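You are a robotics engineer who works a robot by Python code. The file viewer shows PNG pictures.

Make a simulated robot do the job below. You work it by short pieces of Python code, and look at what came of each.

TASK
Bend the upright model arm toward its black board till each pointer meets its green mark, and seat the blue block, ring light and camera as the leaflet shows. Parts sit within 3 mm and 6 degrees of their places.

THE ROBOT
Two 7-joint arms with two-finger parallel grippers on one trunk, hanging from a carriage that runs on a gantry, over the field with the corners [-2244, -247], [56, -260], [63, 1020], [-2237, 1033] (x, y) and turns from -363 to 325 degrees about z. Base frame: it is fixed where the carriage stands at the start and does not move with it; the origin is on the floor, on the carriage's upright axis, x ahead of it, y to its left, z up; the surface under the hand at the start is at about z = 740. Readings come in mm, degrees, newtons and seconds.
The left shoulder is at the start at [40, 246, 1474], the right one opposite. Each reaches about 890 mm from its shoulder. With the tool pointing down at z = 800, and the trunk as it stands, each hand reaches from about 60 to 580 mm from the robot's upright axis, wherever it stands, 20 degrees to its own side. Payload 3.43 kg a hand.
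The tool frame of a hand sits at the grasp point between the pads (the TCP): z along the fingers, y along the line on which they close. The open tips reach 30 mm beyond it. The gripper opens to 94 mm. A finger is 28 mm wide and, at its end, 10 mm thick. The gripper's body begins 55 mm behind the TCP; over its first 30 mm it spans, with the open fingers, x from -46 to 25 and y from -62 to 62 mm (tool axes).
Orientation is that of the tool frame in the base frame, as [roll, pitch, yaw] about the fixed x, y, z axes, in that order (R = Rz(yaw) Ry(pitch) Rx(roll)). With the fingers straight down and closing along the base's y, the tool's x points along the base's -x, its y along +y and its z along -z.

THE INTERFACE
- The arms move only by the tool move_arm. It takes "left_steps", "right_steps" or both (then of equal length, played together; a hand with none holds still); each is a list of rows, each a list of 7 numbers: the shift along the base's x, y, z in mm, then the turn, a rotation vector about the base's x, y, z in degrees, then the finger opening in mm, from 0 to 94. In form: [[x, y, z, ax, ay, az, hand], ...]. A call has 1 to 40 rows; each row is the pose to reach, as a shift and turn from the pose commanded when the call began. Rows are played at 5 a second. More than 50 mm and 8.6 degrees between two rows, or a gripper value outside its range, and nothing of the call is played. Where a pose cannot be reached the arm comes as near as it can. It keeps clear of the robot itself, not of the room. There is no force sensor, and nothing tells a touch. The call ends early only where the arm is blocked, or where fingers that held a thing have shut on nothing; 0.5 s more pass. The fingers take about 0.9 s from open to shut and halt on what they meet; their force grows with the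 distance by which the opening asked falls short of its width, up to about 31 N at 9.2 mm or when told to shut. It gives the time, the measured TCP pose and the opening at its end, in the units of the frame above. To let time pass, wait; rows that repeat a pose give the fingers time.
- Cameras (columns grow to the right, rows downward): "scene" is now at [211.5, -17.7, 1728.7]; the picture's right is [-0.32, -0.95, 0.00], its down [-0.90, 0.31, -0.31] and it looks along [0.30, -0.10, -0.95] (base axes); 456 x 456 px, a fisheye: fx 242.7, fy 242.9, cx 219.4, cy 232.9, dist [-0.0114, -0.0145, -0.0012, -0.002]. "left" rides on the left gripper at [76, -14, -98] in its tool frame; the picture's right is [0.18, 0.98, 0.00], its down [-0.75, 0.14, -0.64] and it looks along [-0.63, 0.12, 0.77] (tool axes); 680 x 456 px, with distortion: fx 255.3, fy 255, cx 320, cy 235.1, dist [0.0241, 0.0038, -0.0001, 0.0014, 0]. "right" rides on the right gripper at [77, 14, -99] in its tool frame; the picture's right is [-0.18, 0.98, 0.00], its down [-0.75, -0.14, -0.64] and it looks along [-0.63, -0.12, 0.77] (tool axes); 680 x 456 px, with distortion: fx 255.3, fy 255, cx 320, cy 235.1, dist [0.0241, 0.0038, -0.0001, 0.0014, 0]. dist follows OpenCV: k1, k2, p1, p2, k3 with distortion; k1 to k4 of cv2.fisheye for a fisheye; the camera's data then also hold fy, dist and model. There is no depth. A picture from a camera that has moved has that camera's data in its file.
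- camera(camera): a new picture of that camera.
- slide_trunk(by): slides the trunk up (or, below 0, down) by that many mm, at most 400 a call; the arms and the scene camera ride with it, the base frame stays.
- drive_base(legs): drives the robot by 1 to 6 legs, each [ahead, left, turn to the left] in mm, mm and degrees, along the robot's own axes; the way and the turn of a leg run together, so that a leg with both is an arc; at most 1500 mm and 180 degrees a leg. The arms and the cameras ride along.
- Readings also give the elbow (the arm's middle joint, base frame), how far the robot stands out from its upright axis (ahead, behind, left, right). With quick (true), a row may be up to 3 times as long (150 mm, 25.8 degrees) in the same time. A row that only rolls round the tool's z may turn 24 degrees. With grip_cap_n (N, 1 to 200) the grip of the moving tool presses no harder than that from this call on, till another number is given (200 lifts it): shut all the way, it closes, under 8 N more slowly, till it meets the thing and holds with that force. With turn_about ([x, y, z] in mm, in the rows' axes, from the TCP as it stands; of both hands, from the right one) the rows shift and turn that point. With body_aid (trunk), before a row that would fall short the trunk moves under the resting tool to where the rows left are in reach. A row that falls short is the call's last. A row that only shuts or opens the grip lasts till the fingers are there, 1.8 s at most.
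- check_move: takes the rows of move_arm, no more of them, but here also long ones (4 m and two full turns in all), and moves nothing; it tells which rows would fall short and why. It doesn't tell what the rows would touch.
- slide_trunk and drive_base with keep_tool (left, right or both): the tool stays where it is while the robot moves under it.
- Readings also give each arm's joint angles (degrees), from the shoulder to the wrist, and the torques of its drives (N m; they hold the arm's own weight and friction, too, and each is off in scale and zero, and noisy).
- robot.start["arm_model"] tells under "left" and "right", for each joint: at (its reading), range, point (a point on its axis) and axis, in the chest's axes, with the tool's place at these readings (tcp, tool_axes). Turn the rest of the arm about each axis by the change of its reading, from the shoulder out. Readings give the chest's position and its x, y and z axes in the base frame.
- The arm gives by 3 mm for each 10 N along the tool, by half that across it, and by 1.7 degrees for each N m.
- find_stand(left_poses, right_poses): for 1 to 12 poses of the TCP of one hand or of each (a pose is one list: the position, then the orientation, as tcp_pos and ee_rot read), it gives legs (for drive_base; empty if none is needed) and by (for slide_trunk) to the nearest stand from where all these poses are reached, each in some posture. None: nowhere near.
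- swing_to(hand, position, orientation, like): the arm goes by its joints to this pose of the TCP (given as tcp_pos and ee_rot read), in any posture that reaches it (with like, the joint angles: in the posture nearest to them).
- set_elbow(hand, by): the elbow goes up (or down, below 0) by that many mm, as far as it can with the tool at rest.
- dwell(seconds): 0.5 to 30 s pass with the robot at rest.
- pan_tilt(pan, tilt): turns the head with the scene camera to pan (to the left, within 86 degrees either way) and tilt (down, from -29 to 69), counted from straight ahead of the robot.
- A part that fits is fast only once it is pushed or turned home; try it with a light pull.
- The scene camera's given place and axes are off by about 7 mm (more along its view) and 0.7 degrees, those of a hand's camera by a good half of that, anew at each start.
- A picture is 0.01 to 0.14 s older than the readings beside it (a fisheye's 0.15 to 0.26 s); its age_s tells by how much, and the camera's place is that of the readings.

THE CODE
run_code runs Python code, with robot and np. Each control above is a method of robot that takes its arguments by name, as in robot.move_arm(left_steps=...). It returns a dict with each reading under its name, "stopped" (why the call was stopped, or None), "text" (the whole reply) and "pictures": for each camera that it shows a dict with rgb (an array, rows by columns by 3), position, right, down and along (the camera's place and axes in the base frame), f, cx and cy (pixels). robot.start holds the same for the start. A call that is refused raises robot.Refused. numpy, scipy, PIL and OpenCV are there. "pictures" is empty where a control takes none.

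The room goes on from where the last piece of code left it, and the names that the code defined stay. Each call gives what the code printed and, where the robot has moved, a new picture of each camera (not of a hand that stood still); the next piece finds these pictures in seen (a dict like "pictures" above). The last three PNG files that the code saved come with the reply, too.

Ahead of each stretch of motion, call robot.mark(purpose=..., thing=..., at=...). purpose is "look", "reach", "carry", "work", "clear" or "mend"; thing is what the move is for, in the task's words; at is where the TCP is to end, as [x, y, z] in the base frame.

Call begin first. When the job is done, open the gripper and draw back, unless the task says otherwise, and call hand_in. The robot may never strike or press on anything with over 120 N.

Request:
begin()

```text
The code runs in /workdir/runs/start0.
time_s: 0.0
left_tcp_pos: [462.5, 25.7, 1084.7]
left_ee_rot: [-179.9, 0.0, 179.9]
left_grip_width: 93.8
left_joint angles: [17.4, -5.3, -31.0, 95.7, 11.2, -113.7, 20.9]
left_joint torques: [13.92, -5.62, 0.73, 9.69, -0.05, 0.0, -0.03]
left_elbow: [166.0, 197.4, 1162.6]
right_tcp_pos: [439.7, -367.8, 1023.4]
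right_ee_rot: [-180.0, 0.0, 180.0]
right_grip_width: 93.9
right_joint angles: [41.7, 55.0, -54.3, 91.2, -83.6, -25.6, 116.3]
right_joint torques: [16.18, 7.47, 6.93, 3.63, -0.23, -0.07, -0.18]
right_elbow: [197.6, -509.1, 1327.2]
trunk travel left (down, up): [-627.0, 154.0]
robot x, y, heading: [-1.3, 2.7, -0.1]
stands out: [513.0, 94.0, 309.0, 589.0]
chest position: [-0.4, -0.6, 1473.7]
chest axes: [[1.0, 0.0, 0.0], [0.0, 1.0, 0.0], [0.0, 0.0, 1.0]]
head pan, tilt: [-18.9, 71.7]
at 0 s; pictures: scene, right, left
```

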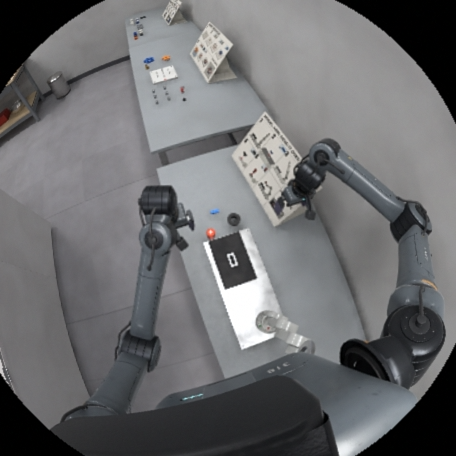

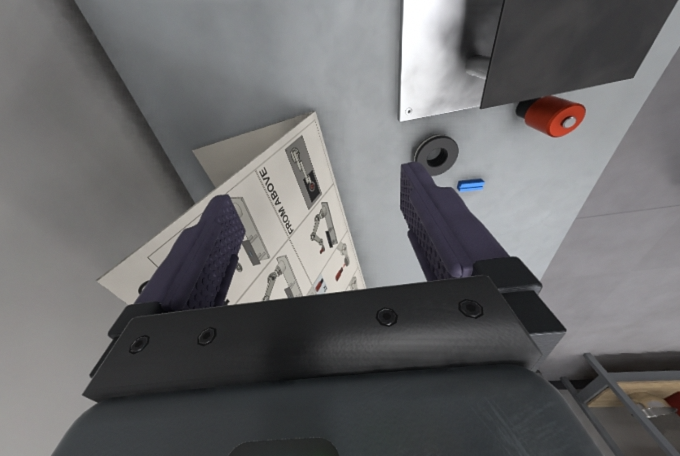

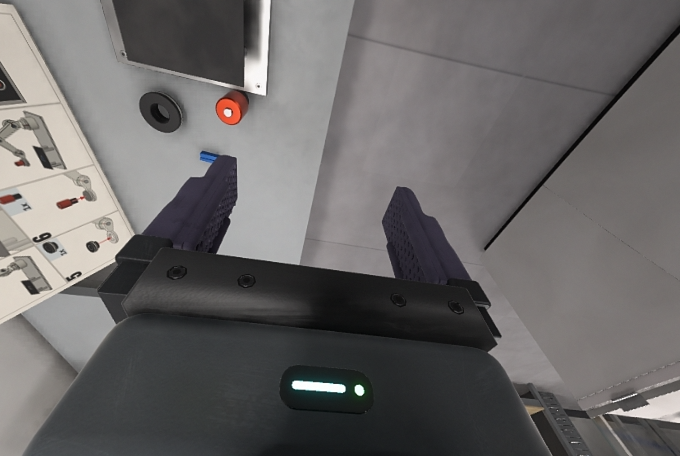

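```python
import numpy as np, cv2, os
from PIL import Image
s=robot.start
print(s.keys())
for k,v in s.items():
    if k not in('pictures','text'): print(k,v)
for k,p in s['pictures'].items():
    print(k,{a:b for a,b in p.items() if a!='rgb'})
print(os.listdir('.'))
def save(p,name,scale=1,box=None):
    a=p['rgb'] if isinstance(p,dict) else p
    if box: a=a[box[1]:box[3],box[0]:box[2]]
    a=cv2.resize(np.asarray(a,np.uint8),None,fx=scale,fy=scale,interpolation=cv2.INTER_CUBIC)
    Image.fromarray(a).save(name)
save(s['pictures']['scene'],'a.png',4,(150,100,380,380))
save(s['pictures']['right'],'b.png',3,(80,90,380,320))
save(s['pictures']['left'],'c.png',3,(0,0,300,330))
```

```text
dict_keys(['stopped', 'text', 'time_s', 'left_tcp_pos', 'left_ee_rot', 'left_grip_width', 'left_joint angles', 'left_joint torques', 'left_elbow', 'right_tcp_pos', 'right_ee_rot', 'right_grip_width', 'right_joint angles', 'right_joint torques', 'right_elbow', 'trunk travel left (down, up)', 'robot x, y, heading', 'stands out', 'chest position', 'chest axes', 'head pan, tilt', 'pictures', 'arm_model'])
stopped None
time_s 0.0
left_tcp_pos [462.5, 25.7, 1084.7]
left_ee_rot [-179.9, 0.0, 179.9]
left_grip_width 93.8
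left_joint angles [17.4, -5.3, -31.0, 95.7, 11.2, -113.7, 20.9]
left_joint torques [13.92, -5.62, 0.73, 9.69, -0.05, 0.0, -0.03]
left_elbow [166.0, 197.4, 1162.6]
right_tcp_pos [439.7, -367.8, 1023.4]
right_ee_rot [-180.0, 0.0, 180.0]
right_grip_width 93.9
right_joint angles [41.7, 55.0, -54.3, 91.2, -83.6, -25.6, 116.3]
right_joint torques [16.18, 7.47, 6.93, 3.63, -0.23, -0.07, -0.18]
right_elbow [197.6, -509.1, 1327.2]
trunk travel left (down, up) [-627.0, 154.0]
robot x, y, heading [-1.3, 2.7, -0.1]
stands out [513.0, 94.0, 309.0, 589.0]
chest position [-0.4, -0.6, 1473.7]
chest axes [[1.0, 0.0, 0.0], [0.0, 1.0, 0.0], [0.0, 0.0, 1.0]]
head pan, tilt [-18.9, 71.7]
arm_model {'left': {'at': [17.39, -5.35, -31.02, 95.66, 11.17, -113.7, 20.89], 'range': [[-66.0, 170.0], [-23.0, 147.0], [-147.0, 147.0], [2.0, 144.0], [-84.0, 84.0], [-115.0, 115.0], [-172.0, 172.0]], 'point': [[40.0, 173.2, 0.0], [40.0, 246.2, 0.0], [70.3, 236.7, -96.6], [166.0, 198.6, -312.4], [395.7, 52.2, -229.5], [462.6, 26.6, -198.1], [462.6, 26.6, -253.1]], 'axis': [[0.0, -1.0, 0.0], [0.9543, 0.0, 0.299], [-0.2977, 0.0932, 0.9501], [-0.5157, -0.8532, -0.0779], [-0.3754, 0.1433, 0.9157], [-0.3567, -0.9342, 0.0], [0.0001, 0.0, 1.0]], 'slides': [False, False, False, False, False, False, False], 'tcp': [462.5, 26.6, -388.1], 'tool_axes': [[-1.0, 0.0, 0.0001], [0.0, 1.0, 0.0], [-0.0001, 0.0, -1.0]]}, 'right': {'at': [41.68, 54.97, -54.33, 91.25, -83.65, -25.55, 116.35], 'range': [[-66.0, 170.0], [-23.0, 147.0], [-147.0, 147.0], [2.0, 144.0], [-84.0, 84.0], [-115.0, 115.0], [-172.0, 172.0]], 'point': [[40.0, -173.2, 0.0], [40.0, -246.2, 0.0], [78.8, -329.4, -43.5], [196.8, -509.0, -148.6], [455.4, -397.3, -190.3], [440.4, -367.2, -260.8], [440.5, -367.2, -315.8]], 'axis': [[0.0, -1.0, 0.0], [-0.7468, 0.0,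 -0.665], [0.3817, -0.8189, -0.4287], [0.2891, -0.3347, 0.8969], [0.4007, -0.8085, -0.4309], [0.896, 0.444, 0.0002], [0.0003, -0.0003, -1.0]], 'slides': [False, False, False, False, False, False, False], 'tcp': [440.5, -367.2, -450.8], 'tool_axes': [[-1.0, -0.0002, -0.0003], [-0.0002, 1.0, -0.0003], [0.0003, -0.0003, -1.0]]}}
scene {'position': array([ 211.5,  -17.7, 1728.7]), 'right': array([-0.3236, -0.9462,  0.    ]), 'down': array([-0.8985,  0.3073, -0.3134]), 'along': array([ 0.2966, -0.1014, -0.9496]), 'f': 242.7, 'cx': 219.4, 'cy': 232.9, 'fy': 242.9, 'dist': array([-0.0114, -0.0145, -0.0012, -0.002 ]), 'model': 'fisheye', 'age_s': 0.246}
right {'position': array([ 362.7, -352.5, 1122. ]), 'right': array([ 1.851e-01,  9.827e-01, -9.000e-04]), 'down': array([ 0.7534, -0.1413,  0.6422]), 'along': array([ 0.631 , -0.1195, -0.7664]), 'f': 255.3, 'cx': 320.0, 'cy': 235.1, 'fy': 255.0, 'dist': array([ 0.0241,  0.0038, -0.0001,  0.0014,  0.    ]), 'model': 'radial', 'age_s': 0.024}
left {'position': array([ 386.3,   11.3, 1183.6]), 'right': array([-0.1833,  0.983 , -0.0011]), 'down': array([0.7532, 0.1411, 0.6424]), 'along': array([ 0.6317,  0.117 , -0.7663]), 'f': 255.3, 'cx': 320.0, 'cy': 235.1, 'fy': 255.0, 'dist': array([ 0.0241,  0.0038, -0.0001,  0.0014,  0.    ]), 'model': 'radial', 'age_s': 0.038}
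['now.json', '.link', '.new', '.mark', '.shown', 'printed.txt', 'pics']
at 0 s; pictures: a.png, b.png, c.png
```

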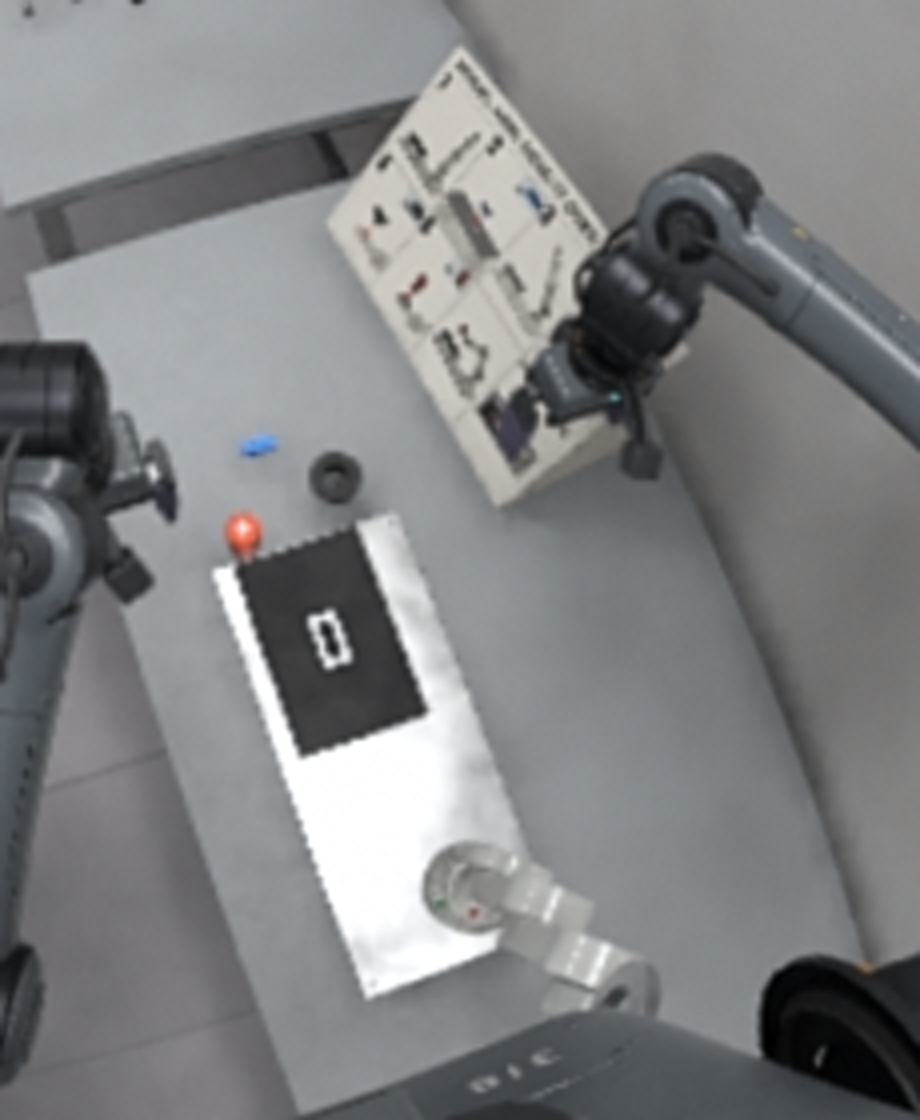

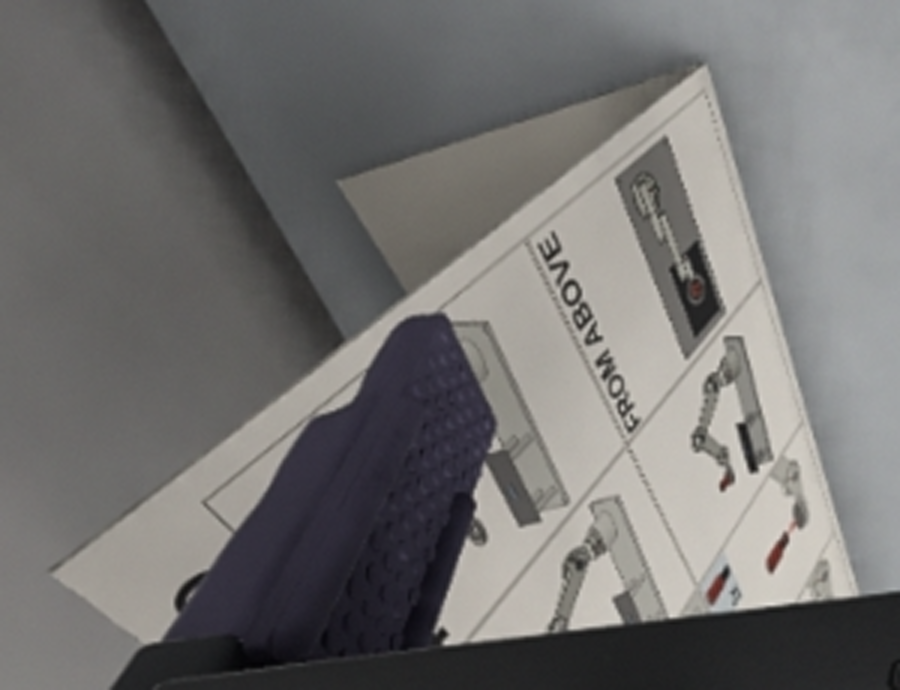

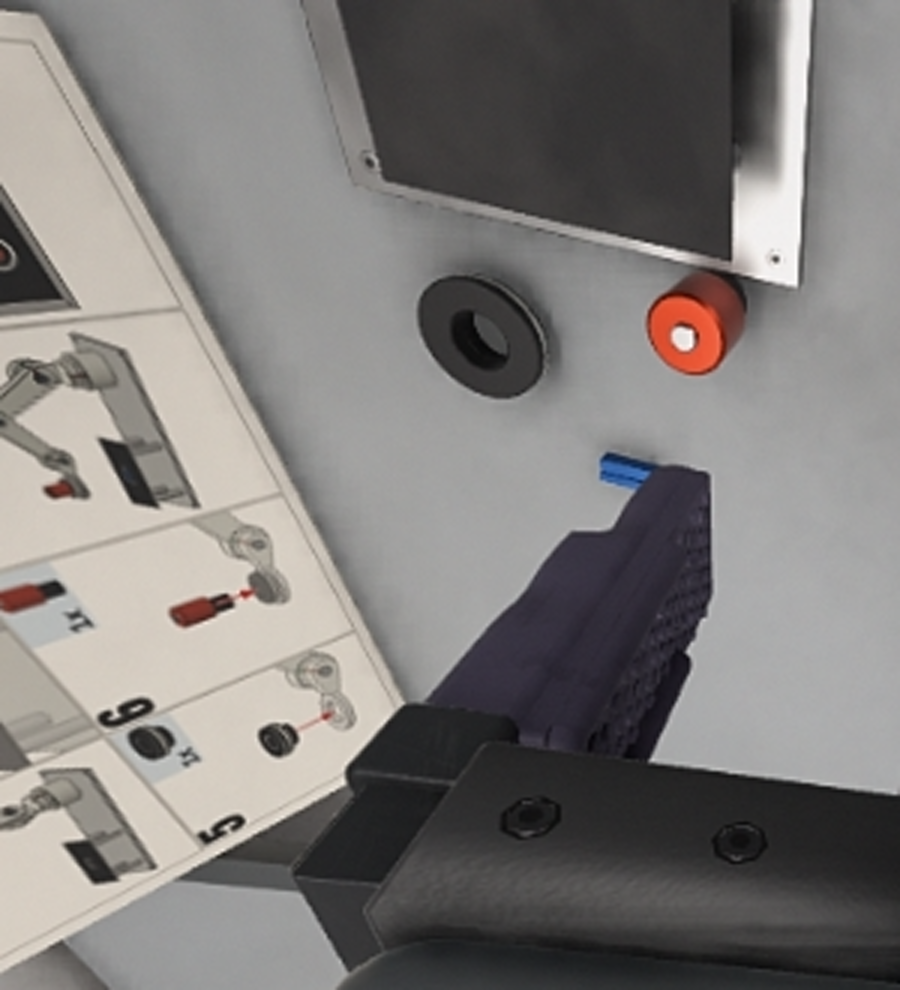

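```python
from scipy.spatial.transform import Rotation as Rot
from scipy.optimize import least_squares
np.set_printoptions(precision=2,suppress=True,linewidth=150)
def Kof(p): return np.array([[p['f'],0,p['cx']],[0,p.get('fy',p['f']),p['cy']],[0,0,1.]])
def Rof(p):
    M=np.array([p['right'],p['down'],p['along']]).T
    u,_,vt=np.linalg.svd(M); return u@vt
def ray(p,uv):
    pt=np.array(uv,float).reshape(-1,1,2)
    if p['model']=='fisheye': n=cv2.fisheye.undistortPoints(pt,Kof(p),np.array(p['dist'],float))
    else: n=cv2.undistortPointsIter(pt,Kof(p),np.array(p['dist'],float),None,None,(3,100,1e-9))
    n=n.reshape(-1,2); d=np.c_[n,np.ones(len(n))]@Rof(p).T
    d/=np.linalg.norm(d,axis=1)[:,None]
    return d[0] if np.ndim(uv)==1 else d
def proj(p,X):
    X=np.array(X,float); c=(X.reshape(-1,3)-p['position'])@Rof(p)
    if p['model']=='fisheye': u,_=cv2.fisheye.projectPoints(c.reshape(-1,1,3),np.zeros(3),np.zeros(3),Kof(p),np.array(p['dist'],float))
    else: u,_=cv2.projectPoints(c.reshape(-1,1,3),np.zeros(3),np.zeros(3),Kof(p),np.array(p['dist'],float))
    u=u.reshape(-1,2); return u[0] if X.ndim==1 else u
def onz(p,uv,z):
    d=ray(p,uv); o=np.array(p['position'])
    return o+d*((z-o[2])/d[...,2])[...,None]
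def onplane(p,uv,P0,n):
    d=ray(p,uv); o=np.array(p['position'])
    return o+d*(np.dot(np.array(P0)-o,n)/(d@n))[...,None]
def tri(*obs):
    A=np.zeros((3,3));b=np.zeros(3)
    for p,uv in obs:
        d=ray(p,uv);M=np.eye(3)-np.outer(d,d);A+=M;b+=M@p['position']
    X=np.linalg.solve(A,b)
    return X,[round(float(np.linalg.norm(proj(p,X)-np.array(uv))),1) for p,uv in obs]
S0,L0,R0=[s['pictures'][k] for k in('scene','left','right')]
sc=lambda x,y:(150+x/4-.4,100+y/4-.4)
print('ring',tri((S0,sc(335,476)),(L0,(159.5,111.5)),(R0,(436,154))))
print('cam top',tri((S0,sc(242,531)),(L0,(227.5,112)),(R0,(569,122))))
print('block',tri((S0,sc(258,445)),(R0,(471,185))))
print('plate corner ring side',tri((S0,sc(397,514)),(L0,(118,61)),(R0,(400,121))))
print('plate corner cam side',tri((S0,sc(214,568)),(L0,(266,95))))
print('plate rear',onz(S0,sc(367,997),745))
print('leaflet corner',tri((S0,sc(501,507)),(R0,(315.5,112))))
print('leaflet top corner',tri((S0,sc(690,352)),(R0,(97,280))))
print('leaflet bottom2',onz(S0,sc(327,224),740))
print('board corner',tri((S0,sc(356,523)),(L0,(127,59)),(R0,(481,108))))
print('board corner',tri((S0,sc(237,565)),(L0,(243.5,87)),(R0,(633,77))))
print('arm base',onz(S0,sc(468,886),770))
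for q in [(28,272),(300,1110),(345,185),(860,950),(690,440)]: print(onz(S0,sc(*q),740))
save(S0,'a.png',10,(240,295,330,370))
```

```text
ring (array([ 548.61, -208.53,  751.44]), [3.0, 7.5, 3.0])
cam top (array([508.4 , -88.99, 808.27]), [2.2, 6.4, 2.3])
block (array([ 631.34, -135.91,  721.01]), [0.4, 1.1])
plate corner ring side (array([ 493.07, -258.46,  739.5 ]), [2.2, 6.9, 2.8])
plate corner cam side (array([466.52, -39.73, 857.46]), [1.3, 4.4])
plate rear [ 31.62 -48.37 745.  ]
leaflet corner (array([ 474.83, -379.76,  695.83]), [1.4, 4.6])
leaflet top corner (array([ 466.94, -502.45, 1018.03]), [3.0, 21.5])
leaflet bottom2 [ 885.41 -311.25  740.  ]
board corner (array([ 470.06, -195.39,  824.51]), [2.8, 9.0, 4.3])
board corner (array([469.18, -67.15, 827.64]), [1.7, 4.0, 3.0])
arm base [ 106.43 -177.48  770.  ]
[944.74  61.69 740.  ]
[-62.77  54.06 740.  ]
[ 938.13 -355.5   740.  ]
[-167.15 -588.06  740.  ]
[ 472.54 -623.22  740.  ]
at 0 s; pictures: a.png
```

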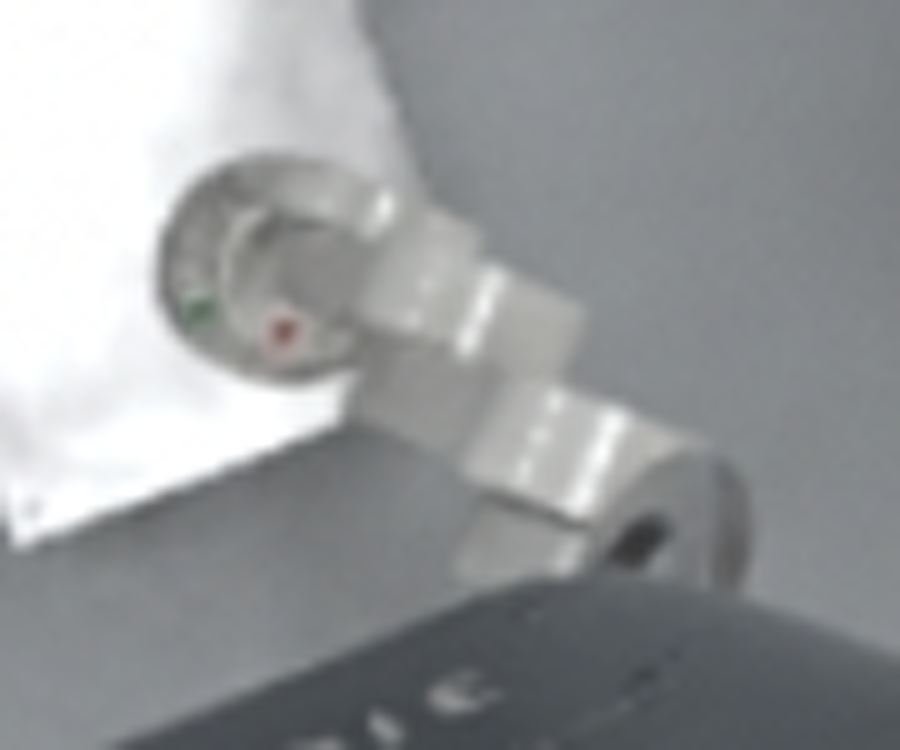

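```python
def shot(cam,n=1):
    ps=[robot.camera(camera=cam)['pictures'][cam] for i in range(n)]
    p=dict(ps[-1]); p['rgb']=np.clip(np.mean([q['rgb'].astype(float) for q in ps],0)+.5,0,255).astype(np.uint8)
    return p
S0=shot('scene',6);L0=shot('left',4);R0=shot('right',4)
print(S0['position'],L0['position'],R0['position'])
def rect(p,O,U,V,w,h,sc=2):
    O,U,V=map(lambda a:np.array(a,float),(O,U,V))
    uu,vv=np.meshgrid(np.arange(int(w*sc))/sc,np.arange(int(h*sc))/sc)
    X=O+uu[...,None]*U+vv[...,None]*V
    m=proj(p,X.reshape(-1,3)).reshape(uu.shape+(2,)).astype(np.float32)
    return cv2.remap(p['rgb'],m[...,0],m[...,1],cv2.INTER_CUBIC)
A=onz(S0,sc(327,224),740);B=onz(S0,sc(501,507),740)
print(A,B,onz(R0,(315.5,112),740),onz(L0,(13,6),740),onz(R0,(192,150),740))
U=(B-A)/np.linalg.norm(B-A)
T=onplane(S0,sc(460,45),A,U);print(T,np.linalg.norm(T-A),np.linalg.norm(B-A))
V=(A-T)/np.linalg.norm(A-T)
ims=[rect(p,T-30*U-30*V,U,V,480,380,2) for p in (S0,L0,R0)]
for i,n in zip(ims,'abc'): save(i,n+'.png')
```

```text
[ 211.5  -17.7 1728.7] [ 386.3   11.3 1183.6] [ 362.7 -352.5 1122. ]
[ 885.41 -311.25  740.  ] [ 469.9 -364.5  740. ] [ 457.3  -377.11  740.  ] [ 454.8  -368.07  740.  ] [ 475.65 -571.91  740.  ]
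[ 904.78 -462.37  996.07] 297.96789445574115 418.900249387129
at 0 s; pictures: a.png, b.png, c.png
```

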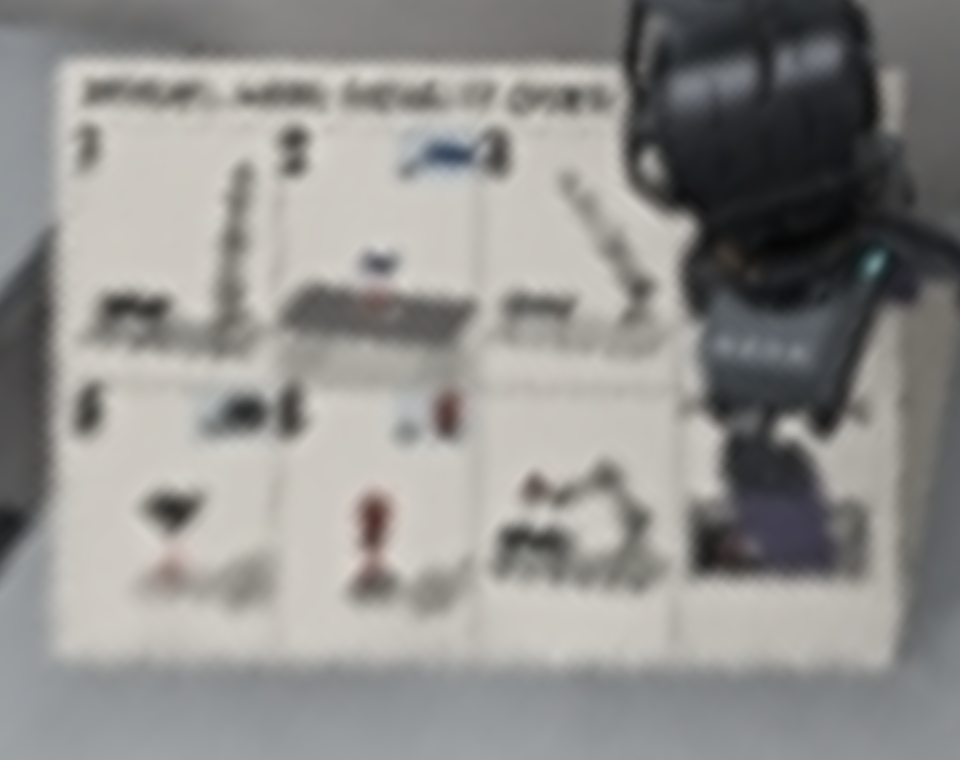

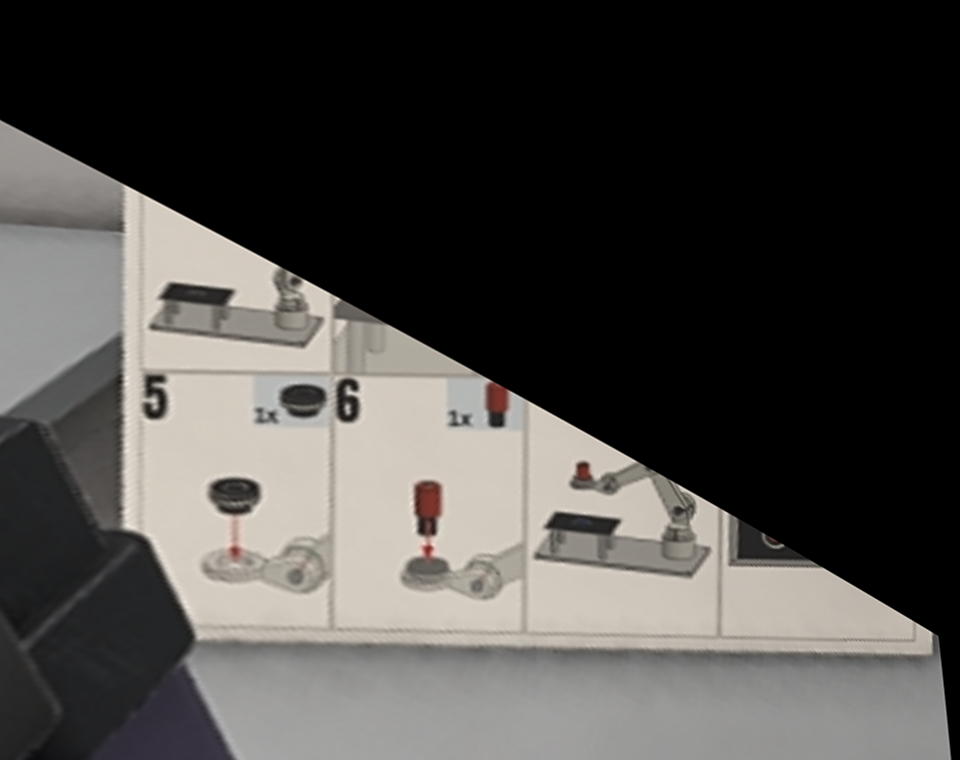

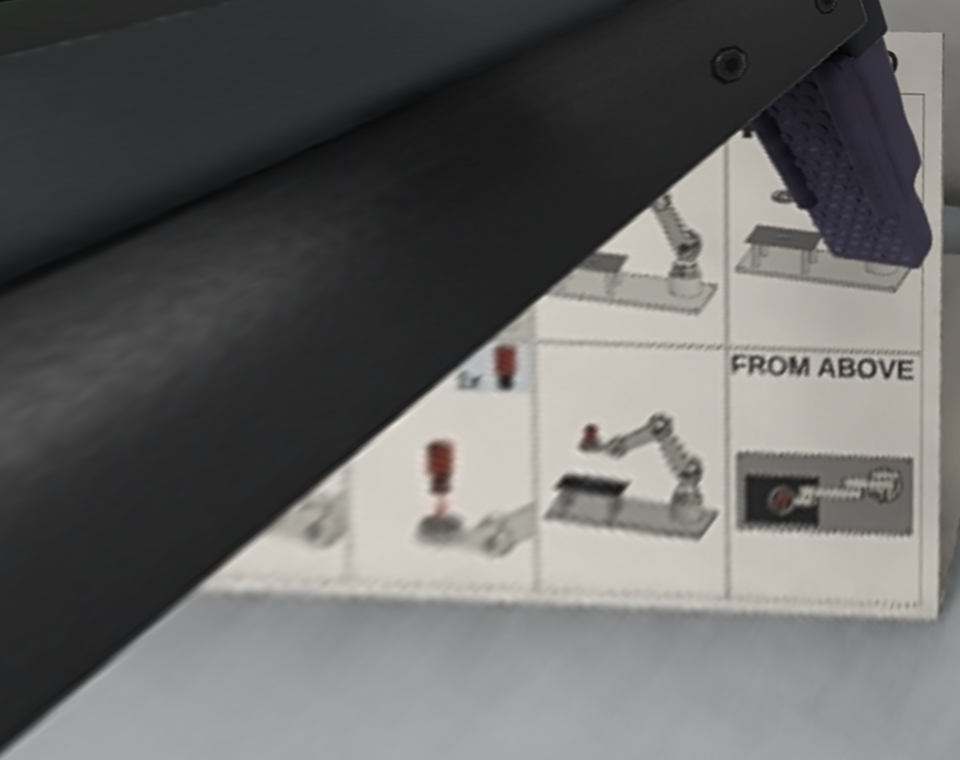

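```python
s10=lambda x,y:(240+x/10-.45,295+y/10-.45)
for n,q,zs in [('base',(275,268),(745,790,800)),('turret',(305,280),(800,820)),('green',(198,311),(790,)),('red',(284,332),(790,810,820)),('sh',(420,275),(880,900,920)),('el',(520,430),(1000,1050,1100)),('wr',(590,465),(1100,1150,1200)),('hole',(640,540),(1150,1200,1250,1300)),('top',(735,520),(1150,1200,1250,1300))]:
    print(n,[onz(S0,s10(*q),z) for z in zs])
for q in [(214,568),(397,514),(367,997)]: print(onz(S0,sc(*q),746))
for q in [(237,565),(356,523),(427,713),(301,757),(331,638)]: print(onz(S0,sc(*q),825))
save(rect(S0,(750,100,746),(0,-1,0),(-1,0,0),500,850,1.3),'a.png')
save(S0,'b.png',10,(240,295,330,370))
save(S0,'c.png',2.2)
```

```text
base [array([ 102.03, -183.03,  745.  ]), array([ 107.03, -175.47,  790.  ]), array([ 108.15, -173.79,  800.  ])]
turret [array([  99.35, -183.12,  800.  ]), array([ 101.77, -179.55,  820.  ])]
green [array([ 102.14, -141.73,  790.  ])]
red [array([  81.83, -170.32,  790.  ]), array([  84.59, -167.07,  810.  ]), array([  85.97, -165.44,  820.  ])]
sh [array([  94.88, -208.08,  880.  ]), array([  97.63, -203.59,  900.  ]), array([ 100.38, -199.11,  920.  ])]
el [array([  53.  , -194.31, 1000.  ]), array([  63.88, -182.19, 1050.  ]), array([  74.75, -170.08, 1100.  ])]
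wr [array([  57.52, -184.9 , 1100.  ]), array([  69.76, -171.6 , 1150.  ]), array([  82.01, -158.3 , 1200.  ])]
hole [array([  45.88, -177.4 , 1150.  ]), array([  60.19, -163.61, 1200.  ]), array([  74.5 , -149.81, 1250.  ]), array([  88.81, -136.01, 1300.  ])]
top [array([  39.62, -202.19, 1150.  ]), array([  54.47, -186.25, 1200.  ]), array([  69.32, -170.31, 1250.  ]), array([  84.17, -154.37, 1300.  ])]
[504.11 -45.01 746.  ]
[ 497.91 -249.92  746.  ]
[ 31.8  -48.34 746.  ]
[476.26 -64.93 825.  ]
[ 479.24 -189.27  825.  ]
[ 280.16 -188.24  825.  ]
[280.64 -62.69 825.  ]
[ 378.55 -126.88  825.  ]
at 0 s; pictures: a.png, b.png, c.png
```

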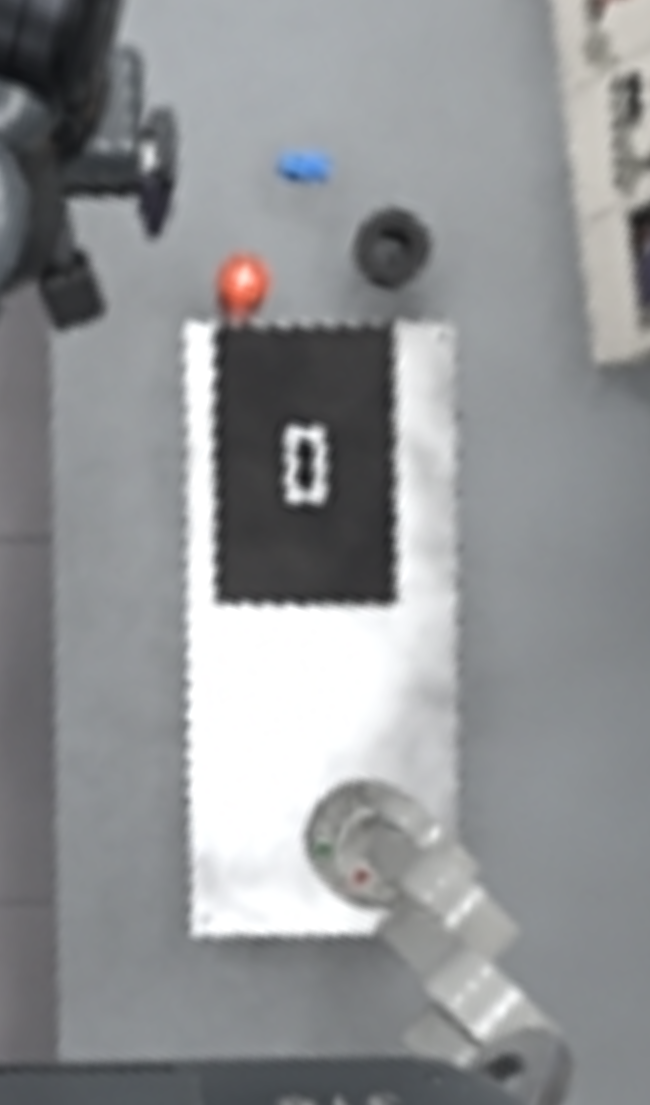

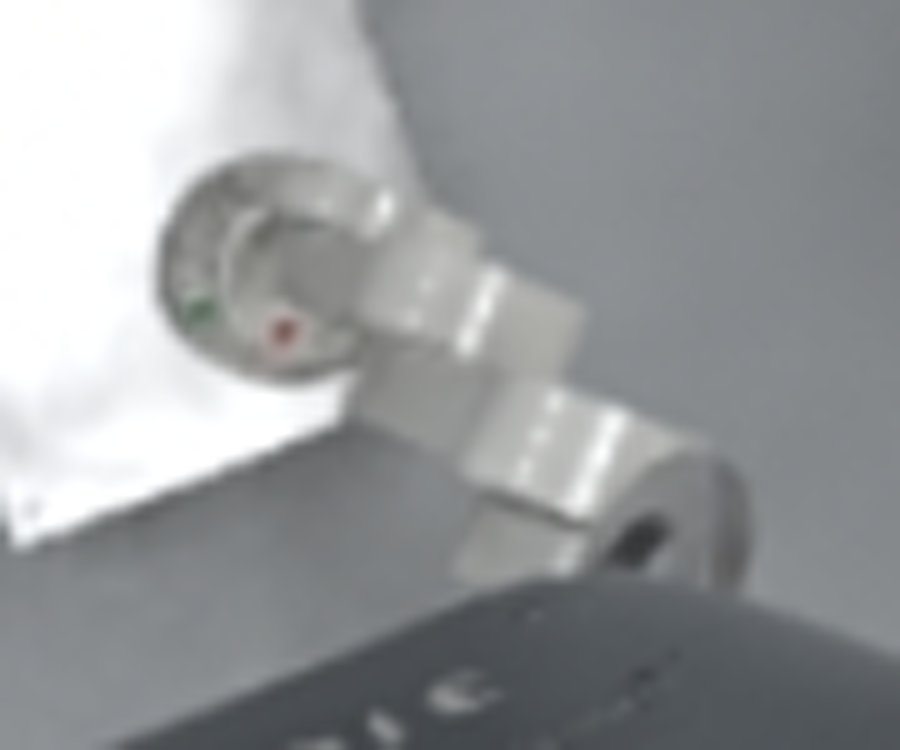

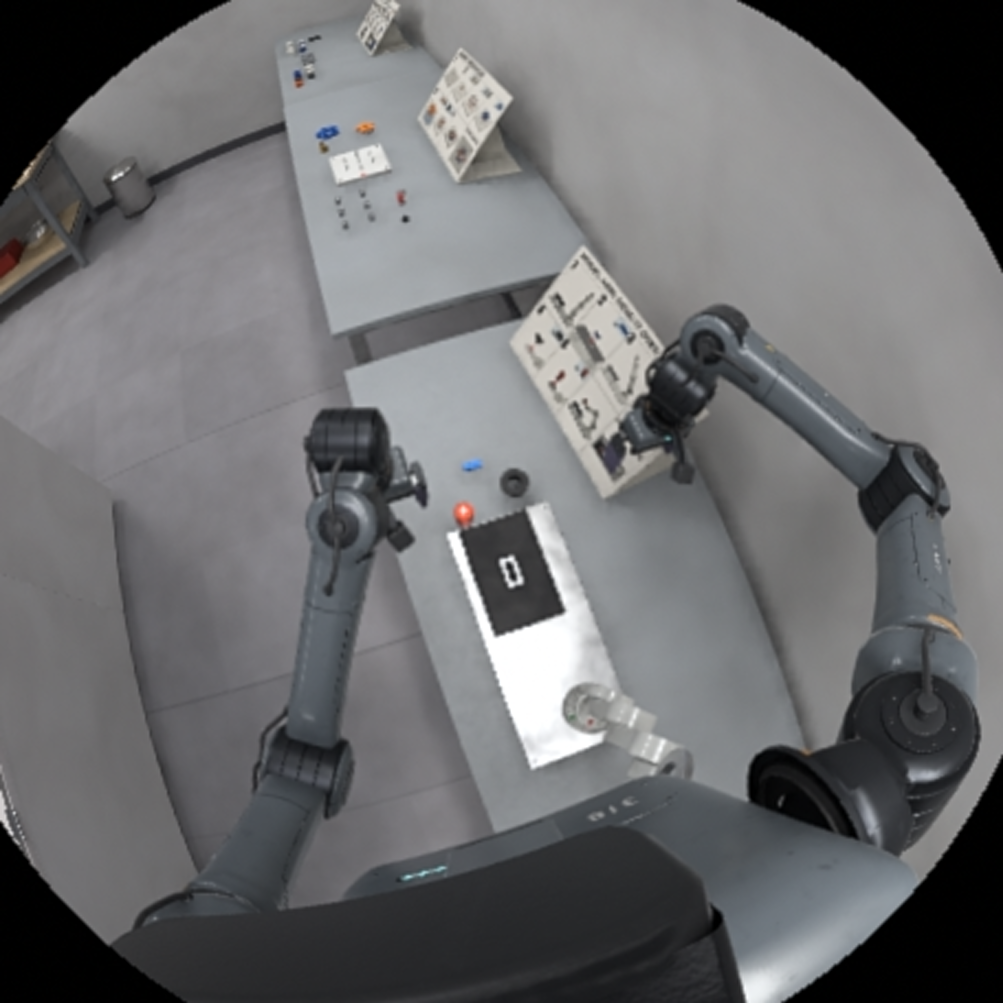

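```python
AM=s['arm_model']
def fk(side,q,chest=np.zeros(3),Rc=np.eye(3)):
    m=AM[side]; R=np.eye(3); t=np.zeros(3); pts=[]
    for i in range(7):
        p=np.array(m['point'][i]); a=np.array(m['axis'][i]); a=a/np.linalg.norm(a)
        pts.append(R@p+t)
        Ri=Rot.from_rotvec(a*np.radians(q[i]-m['at'][i])).as_matrix()
        t=t+R@(p-Ri@p); R=R@Ri
    tcp=R@np.array(m['tcp'])+t; Rt=R@np.array(m['tool_axes']).T
    return chest+Rc@tcp, Rc@Rt, chest+np.array(pts)@Rc.T
def Rz(a): return Rot.from_euler('z',a,degrees=True).as_matrix()
def RV(ax,a): ax=np.array(ax,float); return Rot.from_rotvec(ax/np.linalg.norm(ax)*np.radians(a)).as_matrix()
def E2R(e): return Rot.from_euler('xyz',e,degrees=True).as_matrix()
def R2E(R): return Rot.from_matrix(R).as_euler('xyz',degrees=True)
def frame(z,x):
    z=np.array(z,float);z/=np.linalg.norm(z);x=np.array(x,float);x=x-z*(x@z);x/=np.linalg.norm(x)
    return np.c_[x,np.cross(z,x),z]
def ik(side,P,R,chest,Rc,q0=None,n=6,w=0.02):
    rg=np.array(AM[side]['range']); mid=rg.mean(1); half=(rg[:,1]-rg[:,0])/2; best=None
    rs=np.random.RandomState(0)
    for k in range(n):
        qs=np.clip(np.array(q0 if q0 is not None else AM[side]['at'],float),rg[:,0]+1,rg[:,1]-1) if k==0 else mid+half*rs.uniform(-.7,.7,7)
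        def f(q):
            p,Rt,_=fk(side,q,chest,Rc)
            return np.r_[p-P,Rot.from_matrix(Rt@R.T).as_rotvec()*200,((q-mid)/half)**3*1.0]
        r=least_squares(f,qs,bounds=(rg[:,0],rg[:,1]),max_nfev=60)
        if best is None or r.cost<best.cost: best=r
    return best.x,np.linalg.norm(best.fun[:6])
print(onz(S0,(52,230),0),onz(S0,(67,325),0),onz(L0,(485,250),0),onz(L0,(679,27),0))
for z in (1100,1000,900,800):
    r=robot.check_move(left_steps=[[-100,0,z-1085,0,0,0,94],[-462,-20,z-1085,0,0,0,94]])
    print(z,r['text'])
```

```text
[1272.46 1235.16    0.  ] [ 408.03 1220.19   -0.  ] [1291.63 1231.06    0.  ] [ 219.28 1228.61    0.  ]
1100 left hand would fall short: row 1, 2 (row 1: joint 6 at its end (1 is at the shoulder); short by 76.0 mm and 0.0 degrees; the last pose is in reach with the trunk moved by 50.0 mm; with body_aid the robot looks for a place from which the rows are in reach)
1000 every row is in reach
900 every row is in reach
800 every row is in reach
at 0 s; pictures: scene
```

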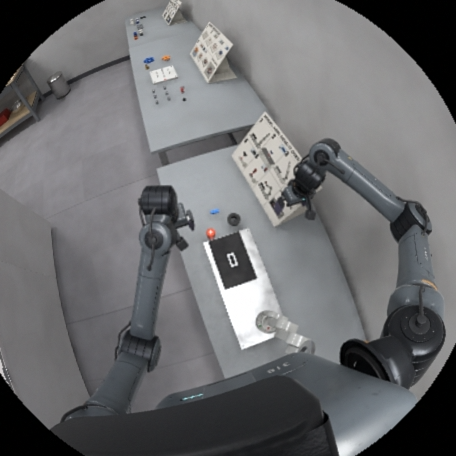

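```python
Rl=E2R(s['left_ee_rot']);Pl=np.array(s['left_tcp_pos'])
Rt=frame((0,-1,0),(-1,0,0))
rv=Rot.from_matrix(Rt@Rl.T).as_rotvec(degrees=True)
for z in (1200,1250,1300,1350):
    r=robot.check_move(left_steps=[[*(np.array([200,-50,1000])-Pl),*rv,0],[*(np.array([0,-50,1050])-Pl),*rv,0],[*(np.array([0,-50,z])-Pl),*rv,0]])
    print(z,r['text'])
import time
def pose_side(P,yaw,ang,camup=True):
    # fingers along -y turned by yaw; link direction tilted by ang from +z toward +x
    l=np.array([np.sin(np.radians(ang)),0,np.cos(np.radians(ang))])
    return np.array(P,float),Rz(yaw)@frame((0,-1,0),l if camup else -l)
RP={'pre':pose_side((-20,-60,985),48,0),'g':pose_side((85,-155,985),48,0),'t':pose_side((105,-145,985),5,0),'sh':pose_side((150,-140,975),5,32),
    'e0':pose_side((235,-160,1110),5,32),'e1':pose_side((265,-160,1010),5,120),'w1':pose_side((355,-130,982),5,90)}
LP={'blk':(np.array([620,-135,772.]),frame((0,0,-1),(0,1,0))),'brd':(np.array([378,-127,860.]),frame((0,0,-1),(-1,0,0))),'ring':(np.array([550,-205,775.]),frame((0,0,-1),(0,1,0))),'hold':(np.array([378,-127,1120.]),frame((0,0,-1),(0,1,0)))}
t=time.time()
for st in [(56,250,-70,1400),(56,250,-70,1330),(56,200,-75,1400)]:
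    ch=np.array([st[0],st[1],st[3]]);Rc=Rz(st[2]);print(st)
    for side,D in(('right',RP),('left',LP)):
        q=None
        for k,(P,R) in D.items():
            q,e=ik(side,P,R,ch,Rc,q,n=2);print('  ',side,k,np.round(q),round(e,1),np.round(fk(side,q,ch,Rc)[2][3]))
print(time.time()-t)
```

```text
1200 left hand would fall short: row 1, 2, 3 (row 1: the arm would meet the robot's body; short by 259.0 mm and 82.0 degrees; another posture of the arm reaches the last pose; with body_aid the robot looks for a place from which the rows are in reach)
1250 left hand would fall short: row 1, 2, 3 (row 1: the arm would meet the robot's body; short by 259.0 mm and 82.0 degrees; the last pose is in reach with the trunk moved by 50.0 mm; with body_aid the robot looks for a place from which the rows are in reach)
1300 left hand would fall short: row 1, 2, 3 (row 1: the arm would meet the robot's body; short by 259.0 mm and 82.0 degrees; the last pose is in reach with the trunk moved by 100.0 mm; with body_aid the robot looks for a place from which the rows are in reach)
1350 left hand would fall short: row 1, 2, 3 (row 1: the arm would meet the robot's body; short by 259.0 mm and 82.0 degrees; the last pose is in reach with the trunk moved by 150.0 mm; with body_aid the robot looks for a place from which the rows are in reach)
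(56, 250, -70, 1400)
   right pre [ -24.   53.  -61.  115.   50.   22. -156.] 0.0 [-429.  114. 1190.]
   right g [   5.   45.  -75.  107.   49.    6. -151.] 0.0 [-355.   27. 1139.]
   right t [  -6.    9.  -65.   92.   81.    3. -172.] 0.0 [-193.  141. 1061.]
   right sh [  -0.   -6.  -62.   57.   84.   18. -172.] 71.0 [ -96.  137. 1066.]
   right e0 [  79.    1. -127.  105.   -0. -115.  -84.] 30.0 [ -32. -176. 1320.]
   right e1 [ -4. -21. -50.  70.  67.  17.  59.] 0.0 [ -28.  176. 1091.]
   right w1 [  57.  -23. -130.   58.   -9. -106. -132.] 10.0 [  66.  -46. 1217.]
   left blk [ 35.  12.   9.  29. -10. -64. -25.] 0.0 [ 444.  122. 1145.]
   left brd [  7.  -1. -15.  85.  23. -92.  61.] 0.0 [ 313.  224. 1068.]
   left ring [ 47.   5.   4.  10.   0. -56. -26.] 5.1 [ 420.   57. 1190.]
   left hold [  10.   -2.  -10.  119.   -0. -115.  -10.] 57.3 [ 318.  206. 1073.]
(56, 250, -70, 1330)
   right pre [ -40.   56.  -43.  130.   40.   18. -163.] 0.0 [-454.  145. 1156.]
   right g [   3.   50.  -71.  121.   46.   -2. -156.] 0.0 [-379.   24. 1090.]
   right t [  -2.   14.  -71.  103.   84.    1. -172.] 30.5 [-214.  110.  994.]
   right sh [   3.    4.  -71.   75.   84.   12. -172.] 107.7 [-149.  104.  991.]
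   right e0 [  85.    6. -120.  114.   -0. -115.  -91.] 36.7 [ -57. -192. 1285.]
   right e1 [ -5. -19. -54.  85.  68.  11.  47.] 0.0 [ -36.  181. 1018.]
   right w1 [  59.  -20. -114.   65.  -35. -114. -119.] 0.0 [  62.  -64. 1161.]
   left blk [ 36.  23.  -7.  38. -57. -63.  27.] 0.0 [ 492.  143. 1095.]
   left brd [   9.    3.  -19.   95.   26. -104.   63.] 0.0 [ 338.  224. 1000.]
   left ring [ 39.  12.  -6.  36. -42. -70.  17.] 0.0 [ 446.   99. 1093.]
   left hold [  13.   -2.   -9.  125.    0. -115.  -10.] 91.1 [ 320.  193. 1006.]
(56, 200, -75, 1400)
   right pre [ -28.   51.  -59.  116.   43.   25. -162.] 0.0 [-435.  128. 1187.]
   right g [   5.   42.  -81.  108.   50.    6. -156.] 0.0 [-361.   16. 1129.]
   right t [  -7.    8.  -73.   91.   84.    5. -172.] 1.7 [-194.  124. 1062.]
   right sh [  -7.  -16.  -56.   50.   84.   33. -172.] 72.9 [ -61.  147. 1082.]
   right e0 [  78.   -6. -127.  106.   -0. -115.  -85.] 42.5 [ -31. -200. 1314.]
   right e1 [ -9. -23. -56.  69.  67.  22.  58.] 0.0 [ -29.  169. 1099.]
   right w1 [  56.  -23. -124.   68.  -23. -109. -124.] 39.2 [  41.  -93. 1215.]
   left blk [ 26.  31. -16.  41. -56. -46.  34.] 0.0 [ 508.  119. 1149.]
   left brd [ -4.   3. -10.  98.  27. -94.  58.] 0.0 [ 314.  223. 1060.]
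   left ring [ 28.  20.  -8.  40. -45. -59.  24.] 0.0 [ 457.   80. 1133.]
   left hold [  -3.    0.   -3.  133.    0. -115.  -12.] 63.0 [ 307.  210. 1060.]
3.3007729053497314
at 0 s; pictures: scene
```

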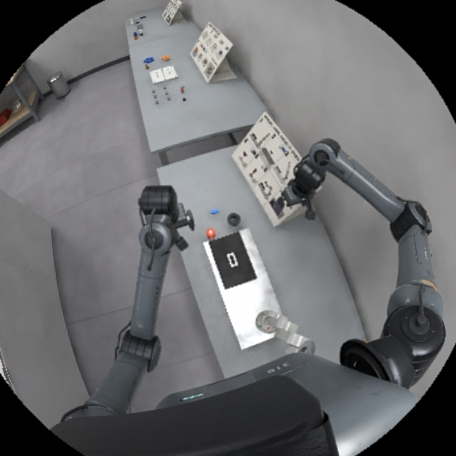

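```python
RP={'pre':pose_side((-20,-60,970),48,0,False),'g':pose_side((85,-155,970),48,0,False),'t':pose_side((105,-145,970),5,0,False),'sh':pose_side((145,-140,960),5,32,False),'out':pose_side((140,-60,960),5,32,False)}
LP={'blk':(np.array([620,-135,772.]),frame((0,0,-1),(0,1,0))),'brd':(np.array([378,-127,860.]),frame((0,0,-1),(-1,0,0))),
   'epre':pose_side((235,-60,1110),5,32,False),'e0':pose_side((235,-160,1110),5,32,False),'e1':pose_side((265,-160,1010),5,120,False),'w1':pose_side((355,-130,982),5,90,False),
'ring':(np.array([550,-205,775.]),frame((0,0,-1),(0,1,0))),'hold':(np.array([378,-127,1100.]),frame((0,0,-1),(0,1,0)))}
for st in [(56,230,-70,1400),(56,230,-85,1400),(56,280,-70,1330),(56,200,-55,1380),(56,330,-70,1280),(56,330,-85,1300)]:
    ch=np.array([st[0],st[1],st[3]]);Rc=Rz(st[2]);print(st)
    for side,D in(('right',RP),('left',LP)):
        q=None
        for k,(P,R) in D.items():
            q,e=ik(side,P,R,ch,Rc,q,n=3);print('  ',side,k,np.round(q),round(e,1),np.round(fk(side,q,ch,Rc)[2][3]))
```

```text
(56, 230, -70, 1400)
   right pre [-25.  51. -62. 112.  51.  25.  24.] 0.0 [-423.  105. 1182.]
   right g [-10.  39. -59. 106.  38.  12.  22.] 0.0 [-355.   71. 1122.]
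   right t [-23.  -2. -44.  94.  58.  21.   0.] 0.0 [-167.  226. 1081.]
   right sh [-20.  -8. -45.  86.  60.  23. -31.] 0.0 [-130.  218. 1080.]
   right out [-30. -10. -48.  87.  61.  32. -32.] 0.0 [-137.  272. 1103.]
   left blk [ 30.  15.   5.  35. -25. -65. -10.] 0.0 [ 454.  129. 1134.]
   left brd [  4.   0. -15.  89.  27. -93.  59.] 0.0 [ 313.  223. 1064.]
   left epre [-20.  31. -60. 132.  49.  -2.  25.] 0.0 [ 411.  410. 1107.]
   left e0 [ -6.  21. -55. 121.  44. -12.  30.] 0.0 [ 387.  328. 1075.]
   left e1 [-16.  16. -40. 107.  28.   4. 124.] 0.0 [ 348.  364. 1075.]
   left w1 [-16.  29. -38. 105.  30.   8. 108.] 0.0 [ 421.  383. 1100.]
   left ring [ 38.   7.   2.  26. -10. -64. -17.] 0.0 [ 417.   74. 1152.]
   left hold [ 107.   35. -119.  111.  -67.    6.  144.] 0.0 [ 559.   68. 1473.]
(56, 230, -85, 1400)
   right pre [-18.  48. -58. 111.  28.  23.  20.] 0.0 [-426.  207. 1162.]
   right g [ -0.  33. -62. 101.  23.  11.  21.] 0.0 [-344.  141. 1100.]
   right t [-16.  -1. -54.  89.  54.  17.  -0.] 0.0 [-160.  249. 1070.]
   right sh [-14.  -7. -55.  80.  56.  20. -31.] 0.0 [-122.  239. 1073.]
   right out [-25.  -7. -57.  84.  56.  28. -34.] 0.0 [-132.  300. 1091.]
   left blk [ 39.  51. -74.  48. -51.  -6.  76.] 0.0 [ 560.   76. 1221.]
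   left brd [  2.  21.  -3.  92. -84. -69. 172.] 18.8 [ 429.  182. 1085.]
   left epre [-34.  30. -52. 136.  57.   7.  24.] 0.0 [ 441.  377. 1136.]
   left e0 [-20.  23. -45. 129.  50.  -6.  26.] 0.0 [ 410.  310. 1092.]
   left e1 [-25.  20. -34. 112.  39.   7. 127.] 0.0 [ 393.  335. 1095.]
   left w1 [-29.  33. -31. 109.  43.  10. 112.] 0.0 [ 464.  345. 1131.]
   left ring [ 24.  27.  -5.  42. -52. -55.  34.] 0.0 [ 471.   76. 1136.]
   left hold [ 110.   58. -121.  125.  -73.    1.  149.] 0.0 [ 593.   39. 1453.]
(56, 280, -70, 1330)
   right pre [-23.  61. -59. 125.  49.  15.  24.] 0.0 [-447.  116. 1149.]
   right g [ -3.  46. -58. 116.  36.   1.  26.] 0.0 [-373.   77. 1076.]
   right t [-19.   1. -44. 106.  57.   9.  -9.] 0.0 [-175.  247. 1002.]
   right sh [-16.  -4. -46.  99.  59.  12. -40.] 0.0 [-140.  240. 1000.]
   right out [-26.  -5. -51. 102.  60.  21. -43.] 0.0 [-153.  300. 1021.]
   left blk [ 41.  19.  -7.  30. -47. -64.  16.] 0.0 [ 484.  142. 1110.]
   left brd [  14.    1.  -19.   89.   27. -103.   62.] 0.0 [ 336.  224. 1008.]
   left epre [-12.  23. -57. 138.  47. -16.  17.] 0.0 [ 384.  412. 1011.]
   left e0 [  4.  17. -55. 124.  45. -25.  26.] 0.0 [ 383.  311. 1000.]
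   left e1 [ -7.  15. -42. 112.  29.  -9. 122.] 0.0 [358. 366. 997.]
   left w1 [ -9.  29. -37. 112.  27.  -4. 106.] 0.0 [ 430.  401. 1024.]
   left ring [ 44.   7.  -1.  28. -17. -71.  -8.] 0.0 [ 425.  100. 1108.]
   left hold [ 117.   28. -121.  103.  -68.   19.  142.] 0.0 [ 527.  106. 1456.]
(56, 200, -55, 1380)
   right pre [-45.  46. -54. 115.  63.  32.  21.] 0.0 [-403.   34. 1188.]
   right g [-28.  41. -51. 115.  52.  15.  18.] 0.0 [-353.   -3. 1131.]
   right t [-34.  -5. -37. 104.  63.  27.  -1.] 0.0 [-178.  193. 1089.]
   right sh [-30. -10. -39.  96.  64.  28. -32.] 0.0 [-140.  188. 1081.]
   right out [-38. -14. -42.  94.  67.  39. -30.] 0.0 [-142.  235. 1112.]
   left blk [ 41.   3.  -1.  24.  -7. -64. -30.] 0.0 [ 436.  117. 1145.]
   left brd [  9.  -3. -28.  85.  23. -95.  60.] 0.0 [ 303.  223. 1052.]
   left epre [-10.  32. -69. 133.  43.  -8.  26.] 0.0 [ 385.  431. 1080.]
   left e0 [  2.  20. -66. 121.  38. -17.  31.] 0.0 [ 368.  340. 1053.]
   left e1 [-11.  15. -47. 107.  19.   1. 122.] 0.0 [ 308.  381. 1049.]
   left w1 [ -9.  27. -43. 105.  18.   6. 105.] 0.0 [ 374.  407. 1068.]
   left ring [ 49.  -6.  -5.  10.   0. -58. -28.] 8.2 [ 409.   64. 1181.]
   left hold [ 109.   18. -118.  105.  -65.   13.  140.] 0.0 [ 527.   94. 1477.]
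(56, 330, -70, 1280)
   right pre [ -8.  70. -67. 131.  52.   6.  30.] 0.0 [-453.  110. 1135.]
   right g [  5.  51. -56. 119.  32.  -6.  32.] 0.0 [-380.   89. 1048.]
   right t [-12.   2. -43. 112.  56.  -1. -13.] 0.0 [-167.  258.  943.]
   right sh [ -9.  -3. -45. 104.  59.   2. -45.] 0.0 [-135.  251.  944.]
   right out [-20.  -4. -50. 110.  60.  11. -49.] 0.0 [-149.  317.  958.]
   left blk [ 46.  14.   2.  29. -34. -74.   1.] 0.0 [ 469.  162. 1077.]
   left brd [  87.   20. -115.   76.  -64.    3. -143.] 0.0 [ 498.  101. 1251.]
   left epre [ -3.  14. -54. 137.  47. -29.  13.] 0.0 [358. 395. 945.]
   left e0 [ 17.  14. -56. 120.  46. -35.  28.] 0.0 [391. 288. 964.]
   left e1 [  2.  12. -43. 111.  29. -18. 122.] 0.0 [361. 359. 946.]
   left w1 [ -2.  24. -34. 113.  22. -13. 105.] 0.0 [422. 407. 963.]
   left ring [ 58.   3.   2.  10.   0. -68. -23.] 3.1 [ 421.   97. 1128.]
   left hold [ 121.   20. -124.   90.  -68.   29.  136.] 0.0 [ 488.  138. 1435.]
(56, 330, -85, 1300)
   right pre [ 12.  60. -75. 123.  35.   5.  34.] 0.0 [-457.  196. 1108.]
   right g [ 14.  36. -58. 108.  15.  -2.  31.] 0.0 [-354.  169. 1022.]
   right t [ -3.   0. -54.  99.  54.  -3.  -7.] 0.0 [-162.  269.  961.]
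   right sh [ -1.  -5. -57.  92.  57.  -0. -38.] 0.0 [-130.  261.  965.]
   right out [-14.  -4. -59. 100.  56.   8. -45.] 0.0 [-139.  336.  970.]
   left blk [ 31.  11.  26.  52.  39. -83. -71.] 0.0 [ 399.  126. 1031.]
   left brd [  11.    6.   -4.   96.   22. -108.   67.] 0.0 [345. 222. 974.]
   left epre [-18.  18. -45. 143.  51. -19.  10.] 0.0 [380. 398. 980.]
   left e0 [  0.  16. -41. 129.  48. -29.  20.] 0.0 [382. 294. 969.]
   left e1 [-10.  18. -32. 118.  36. -14. 122.] 0.0 [388. 349. 972.]
   left w1 [-16.  33. -27. 118.  36. -10. 108.] 0.0 [ 474.  381. 1013.]
   left ring [ 41.  23.   1.  33. -52. -69.  28.] 0.0 [ 459.   98. 1085.]
   left hold [ 125.   44. -127.  106.  -72.   20.  143.] 0.0 [ 540.  105. 1433.]
at 0 s; pictures: none, as the robot has not moved
```

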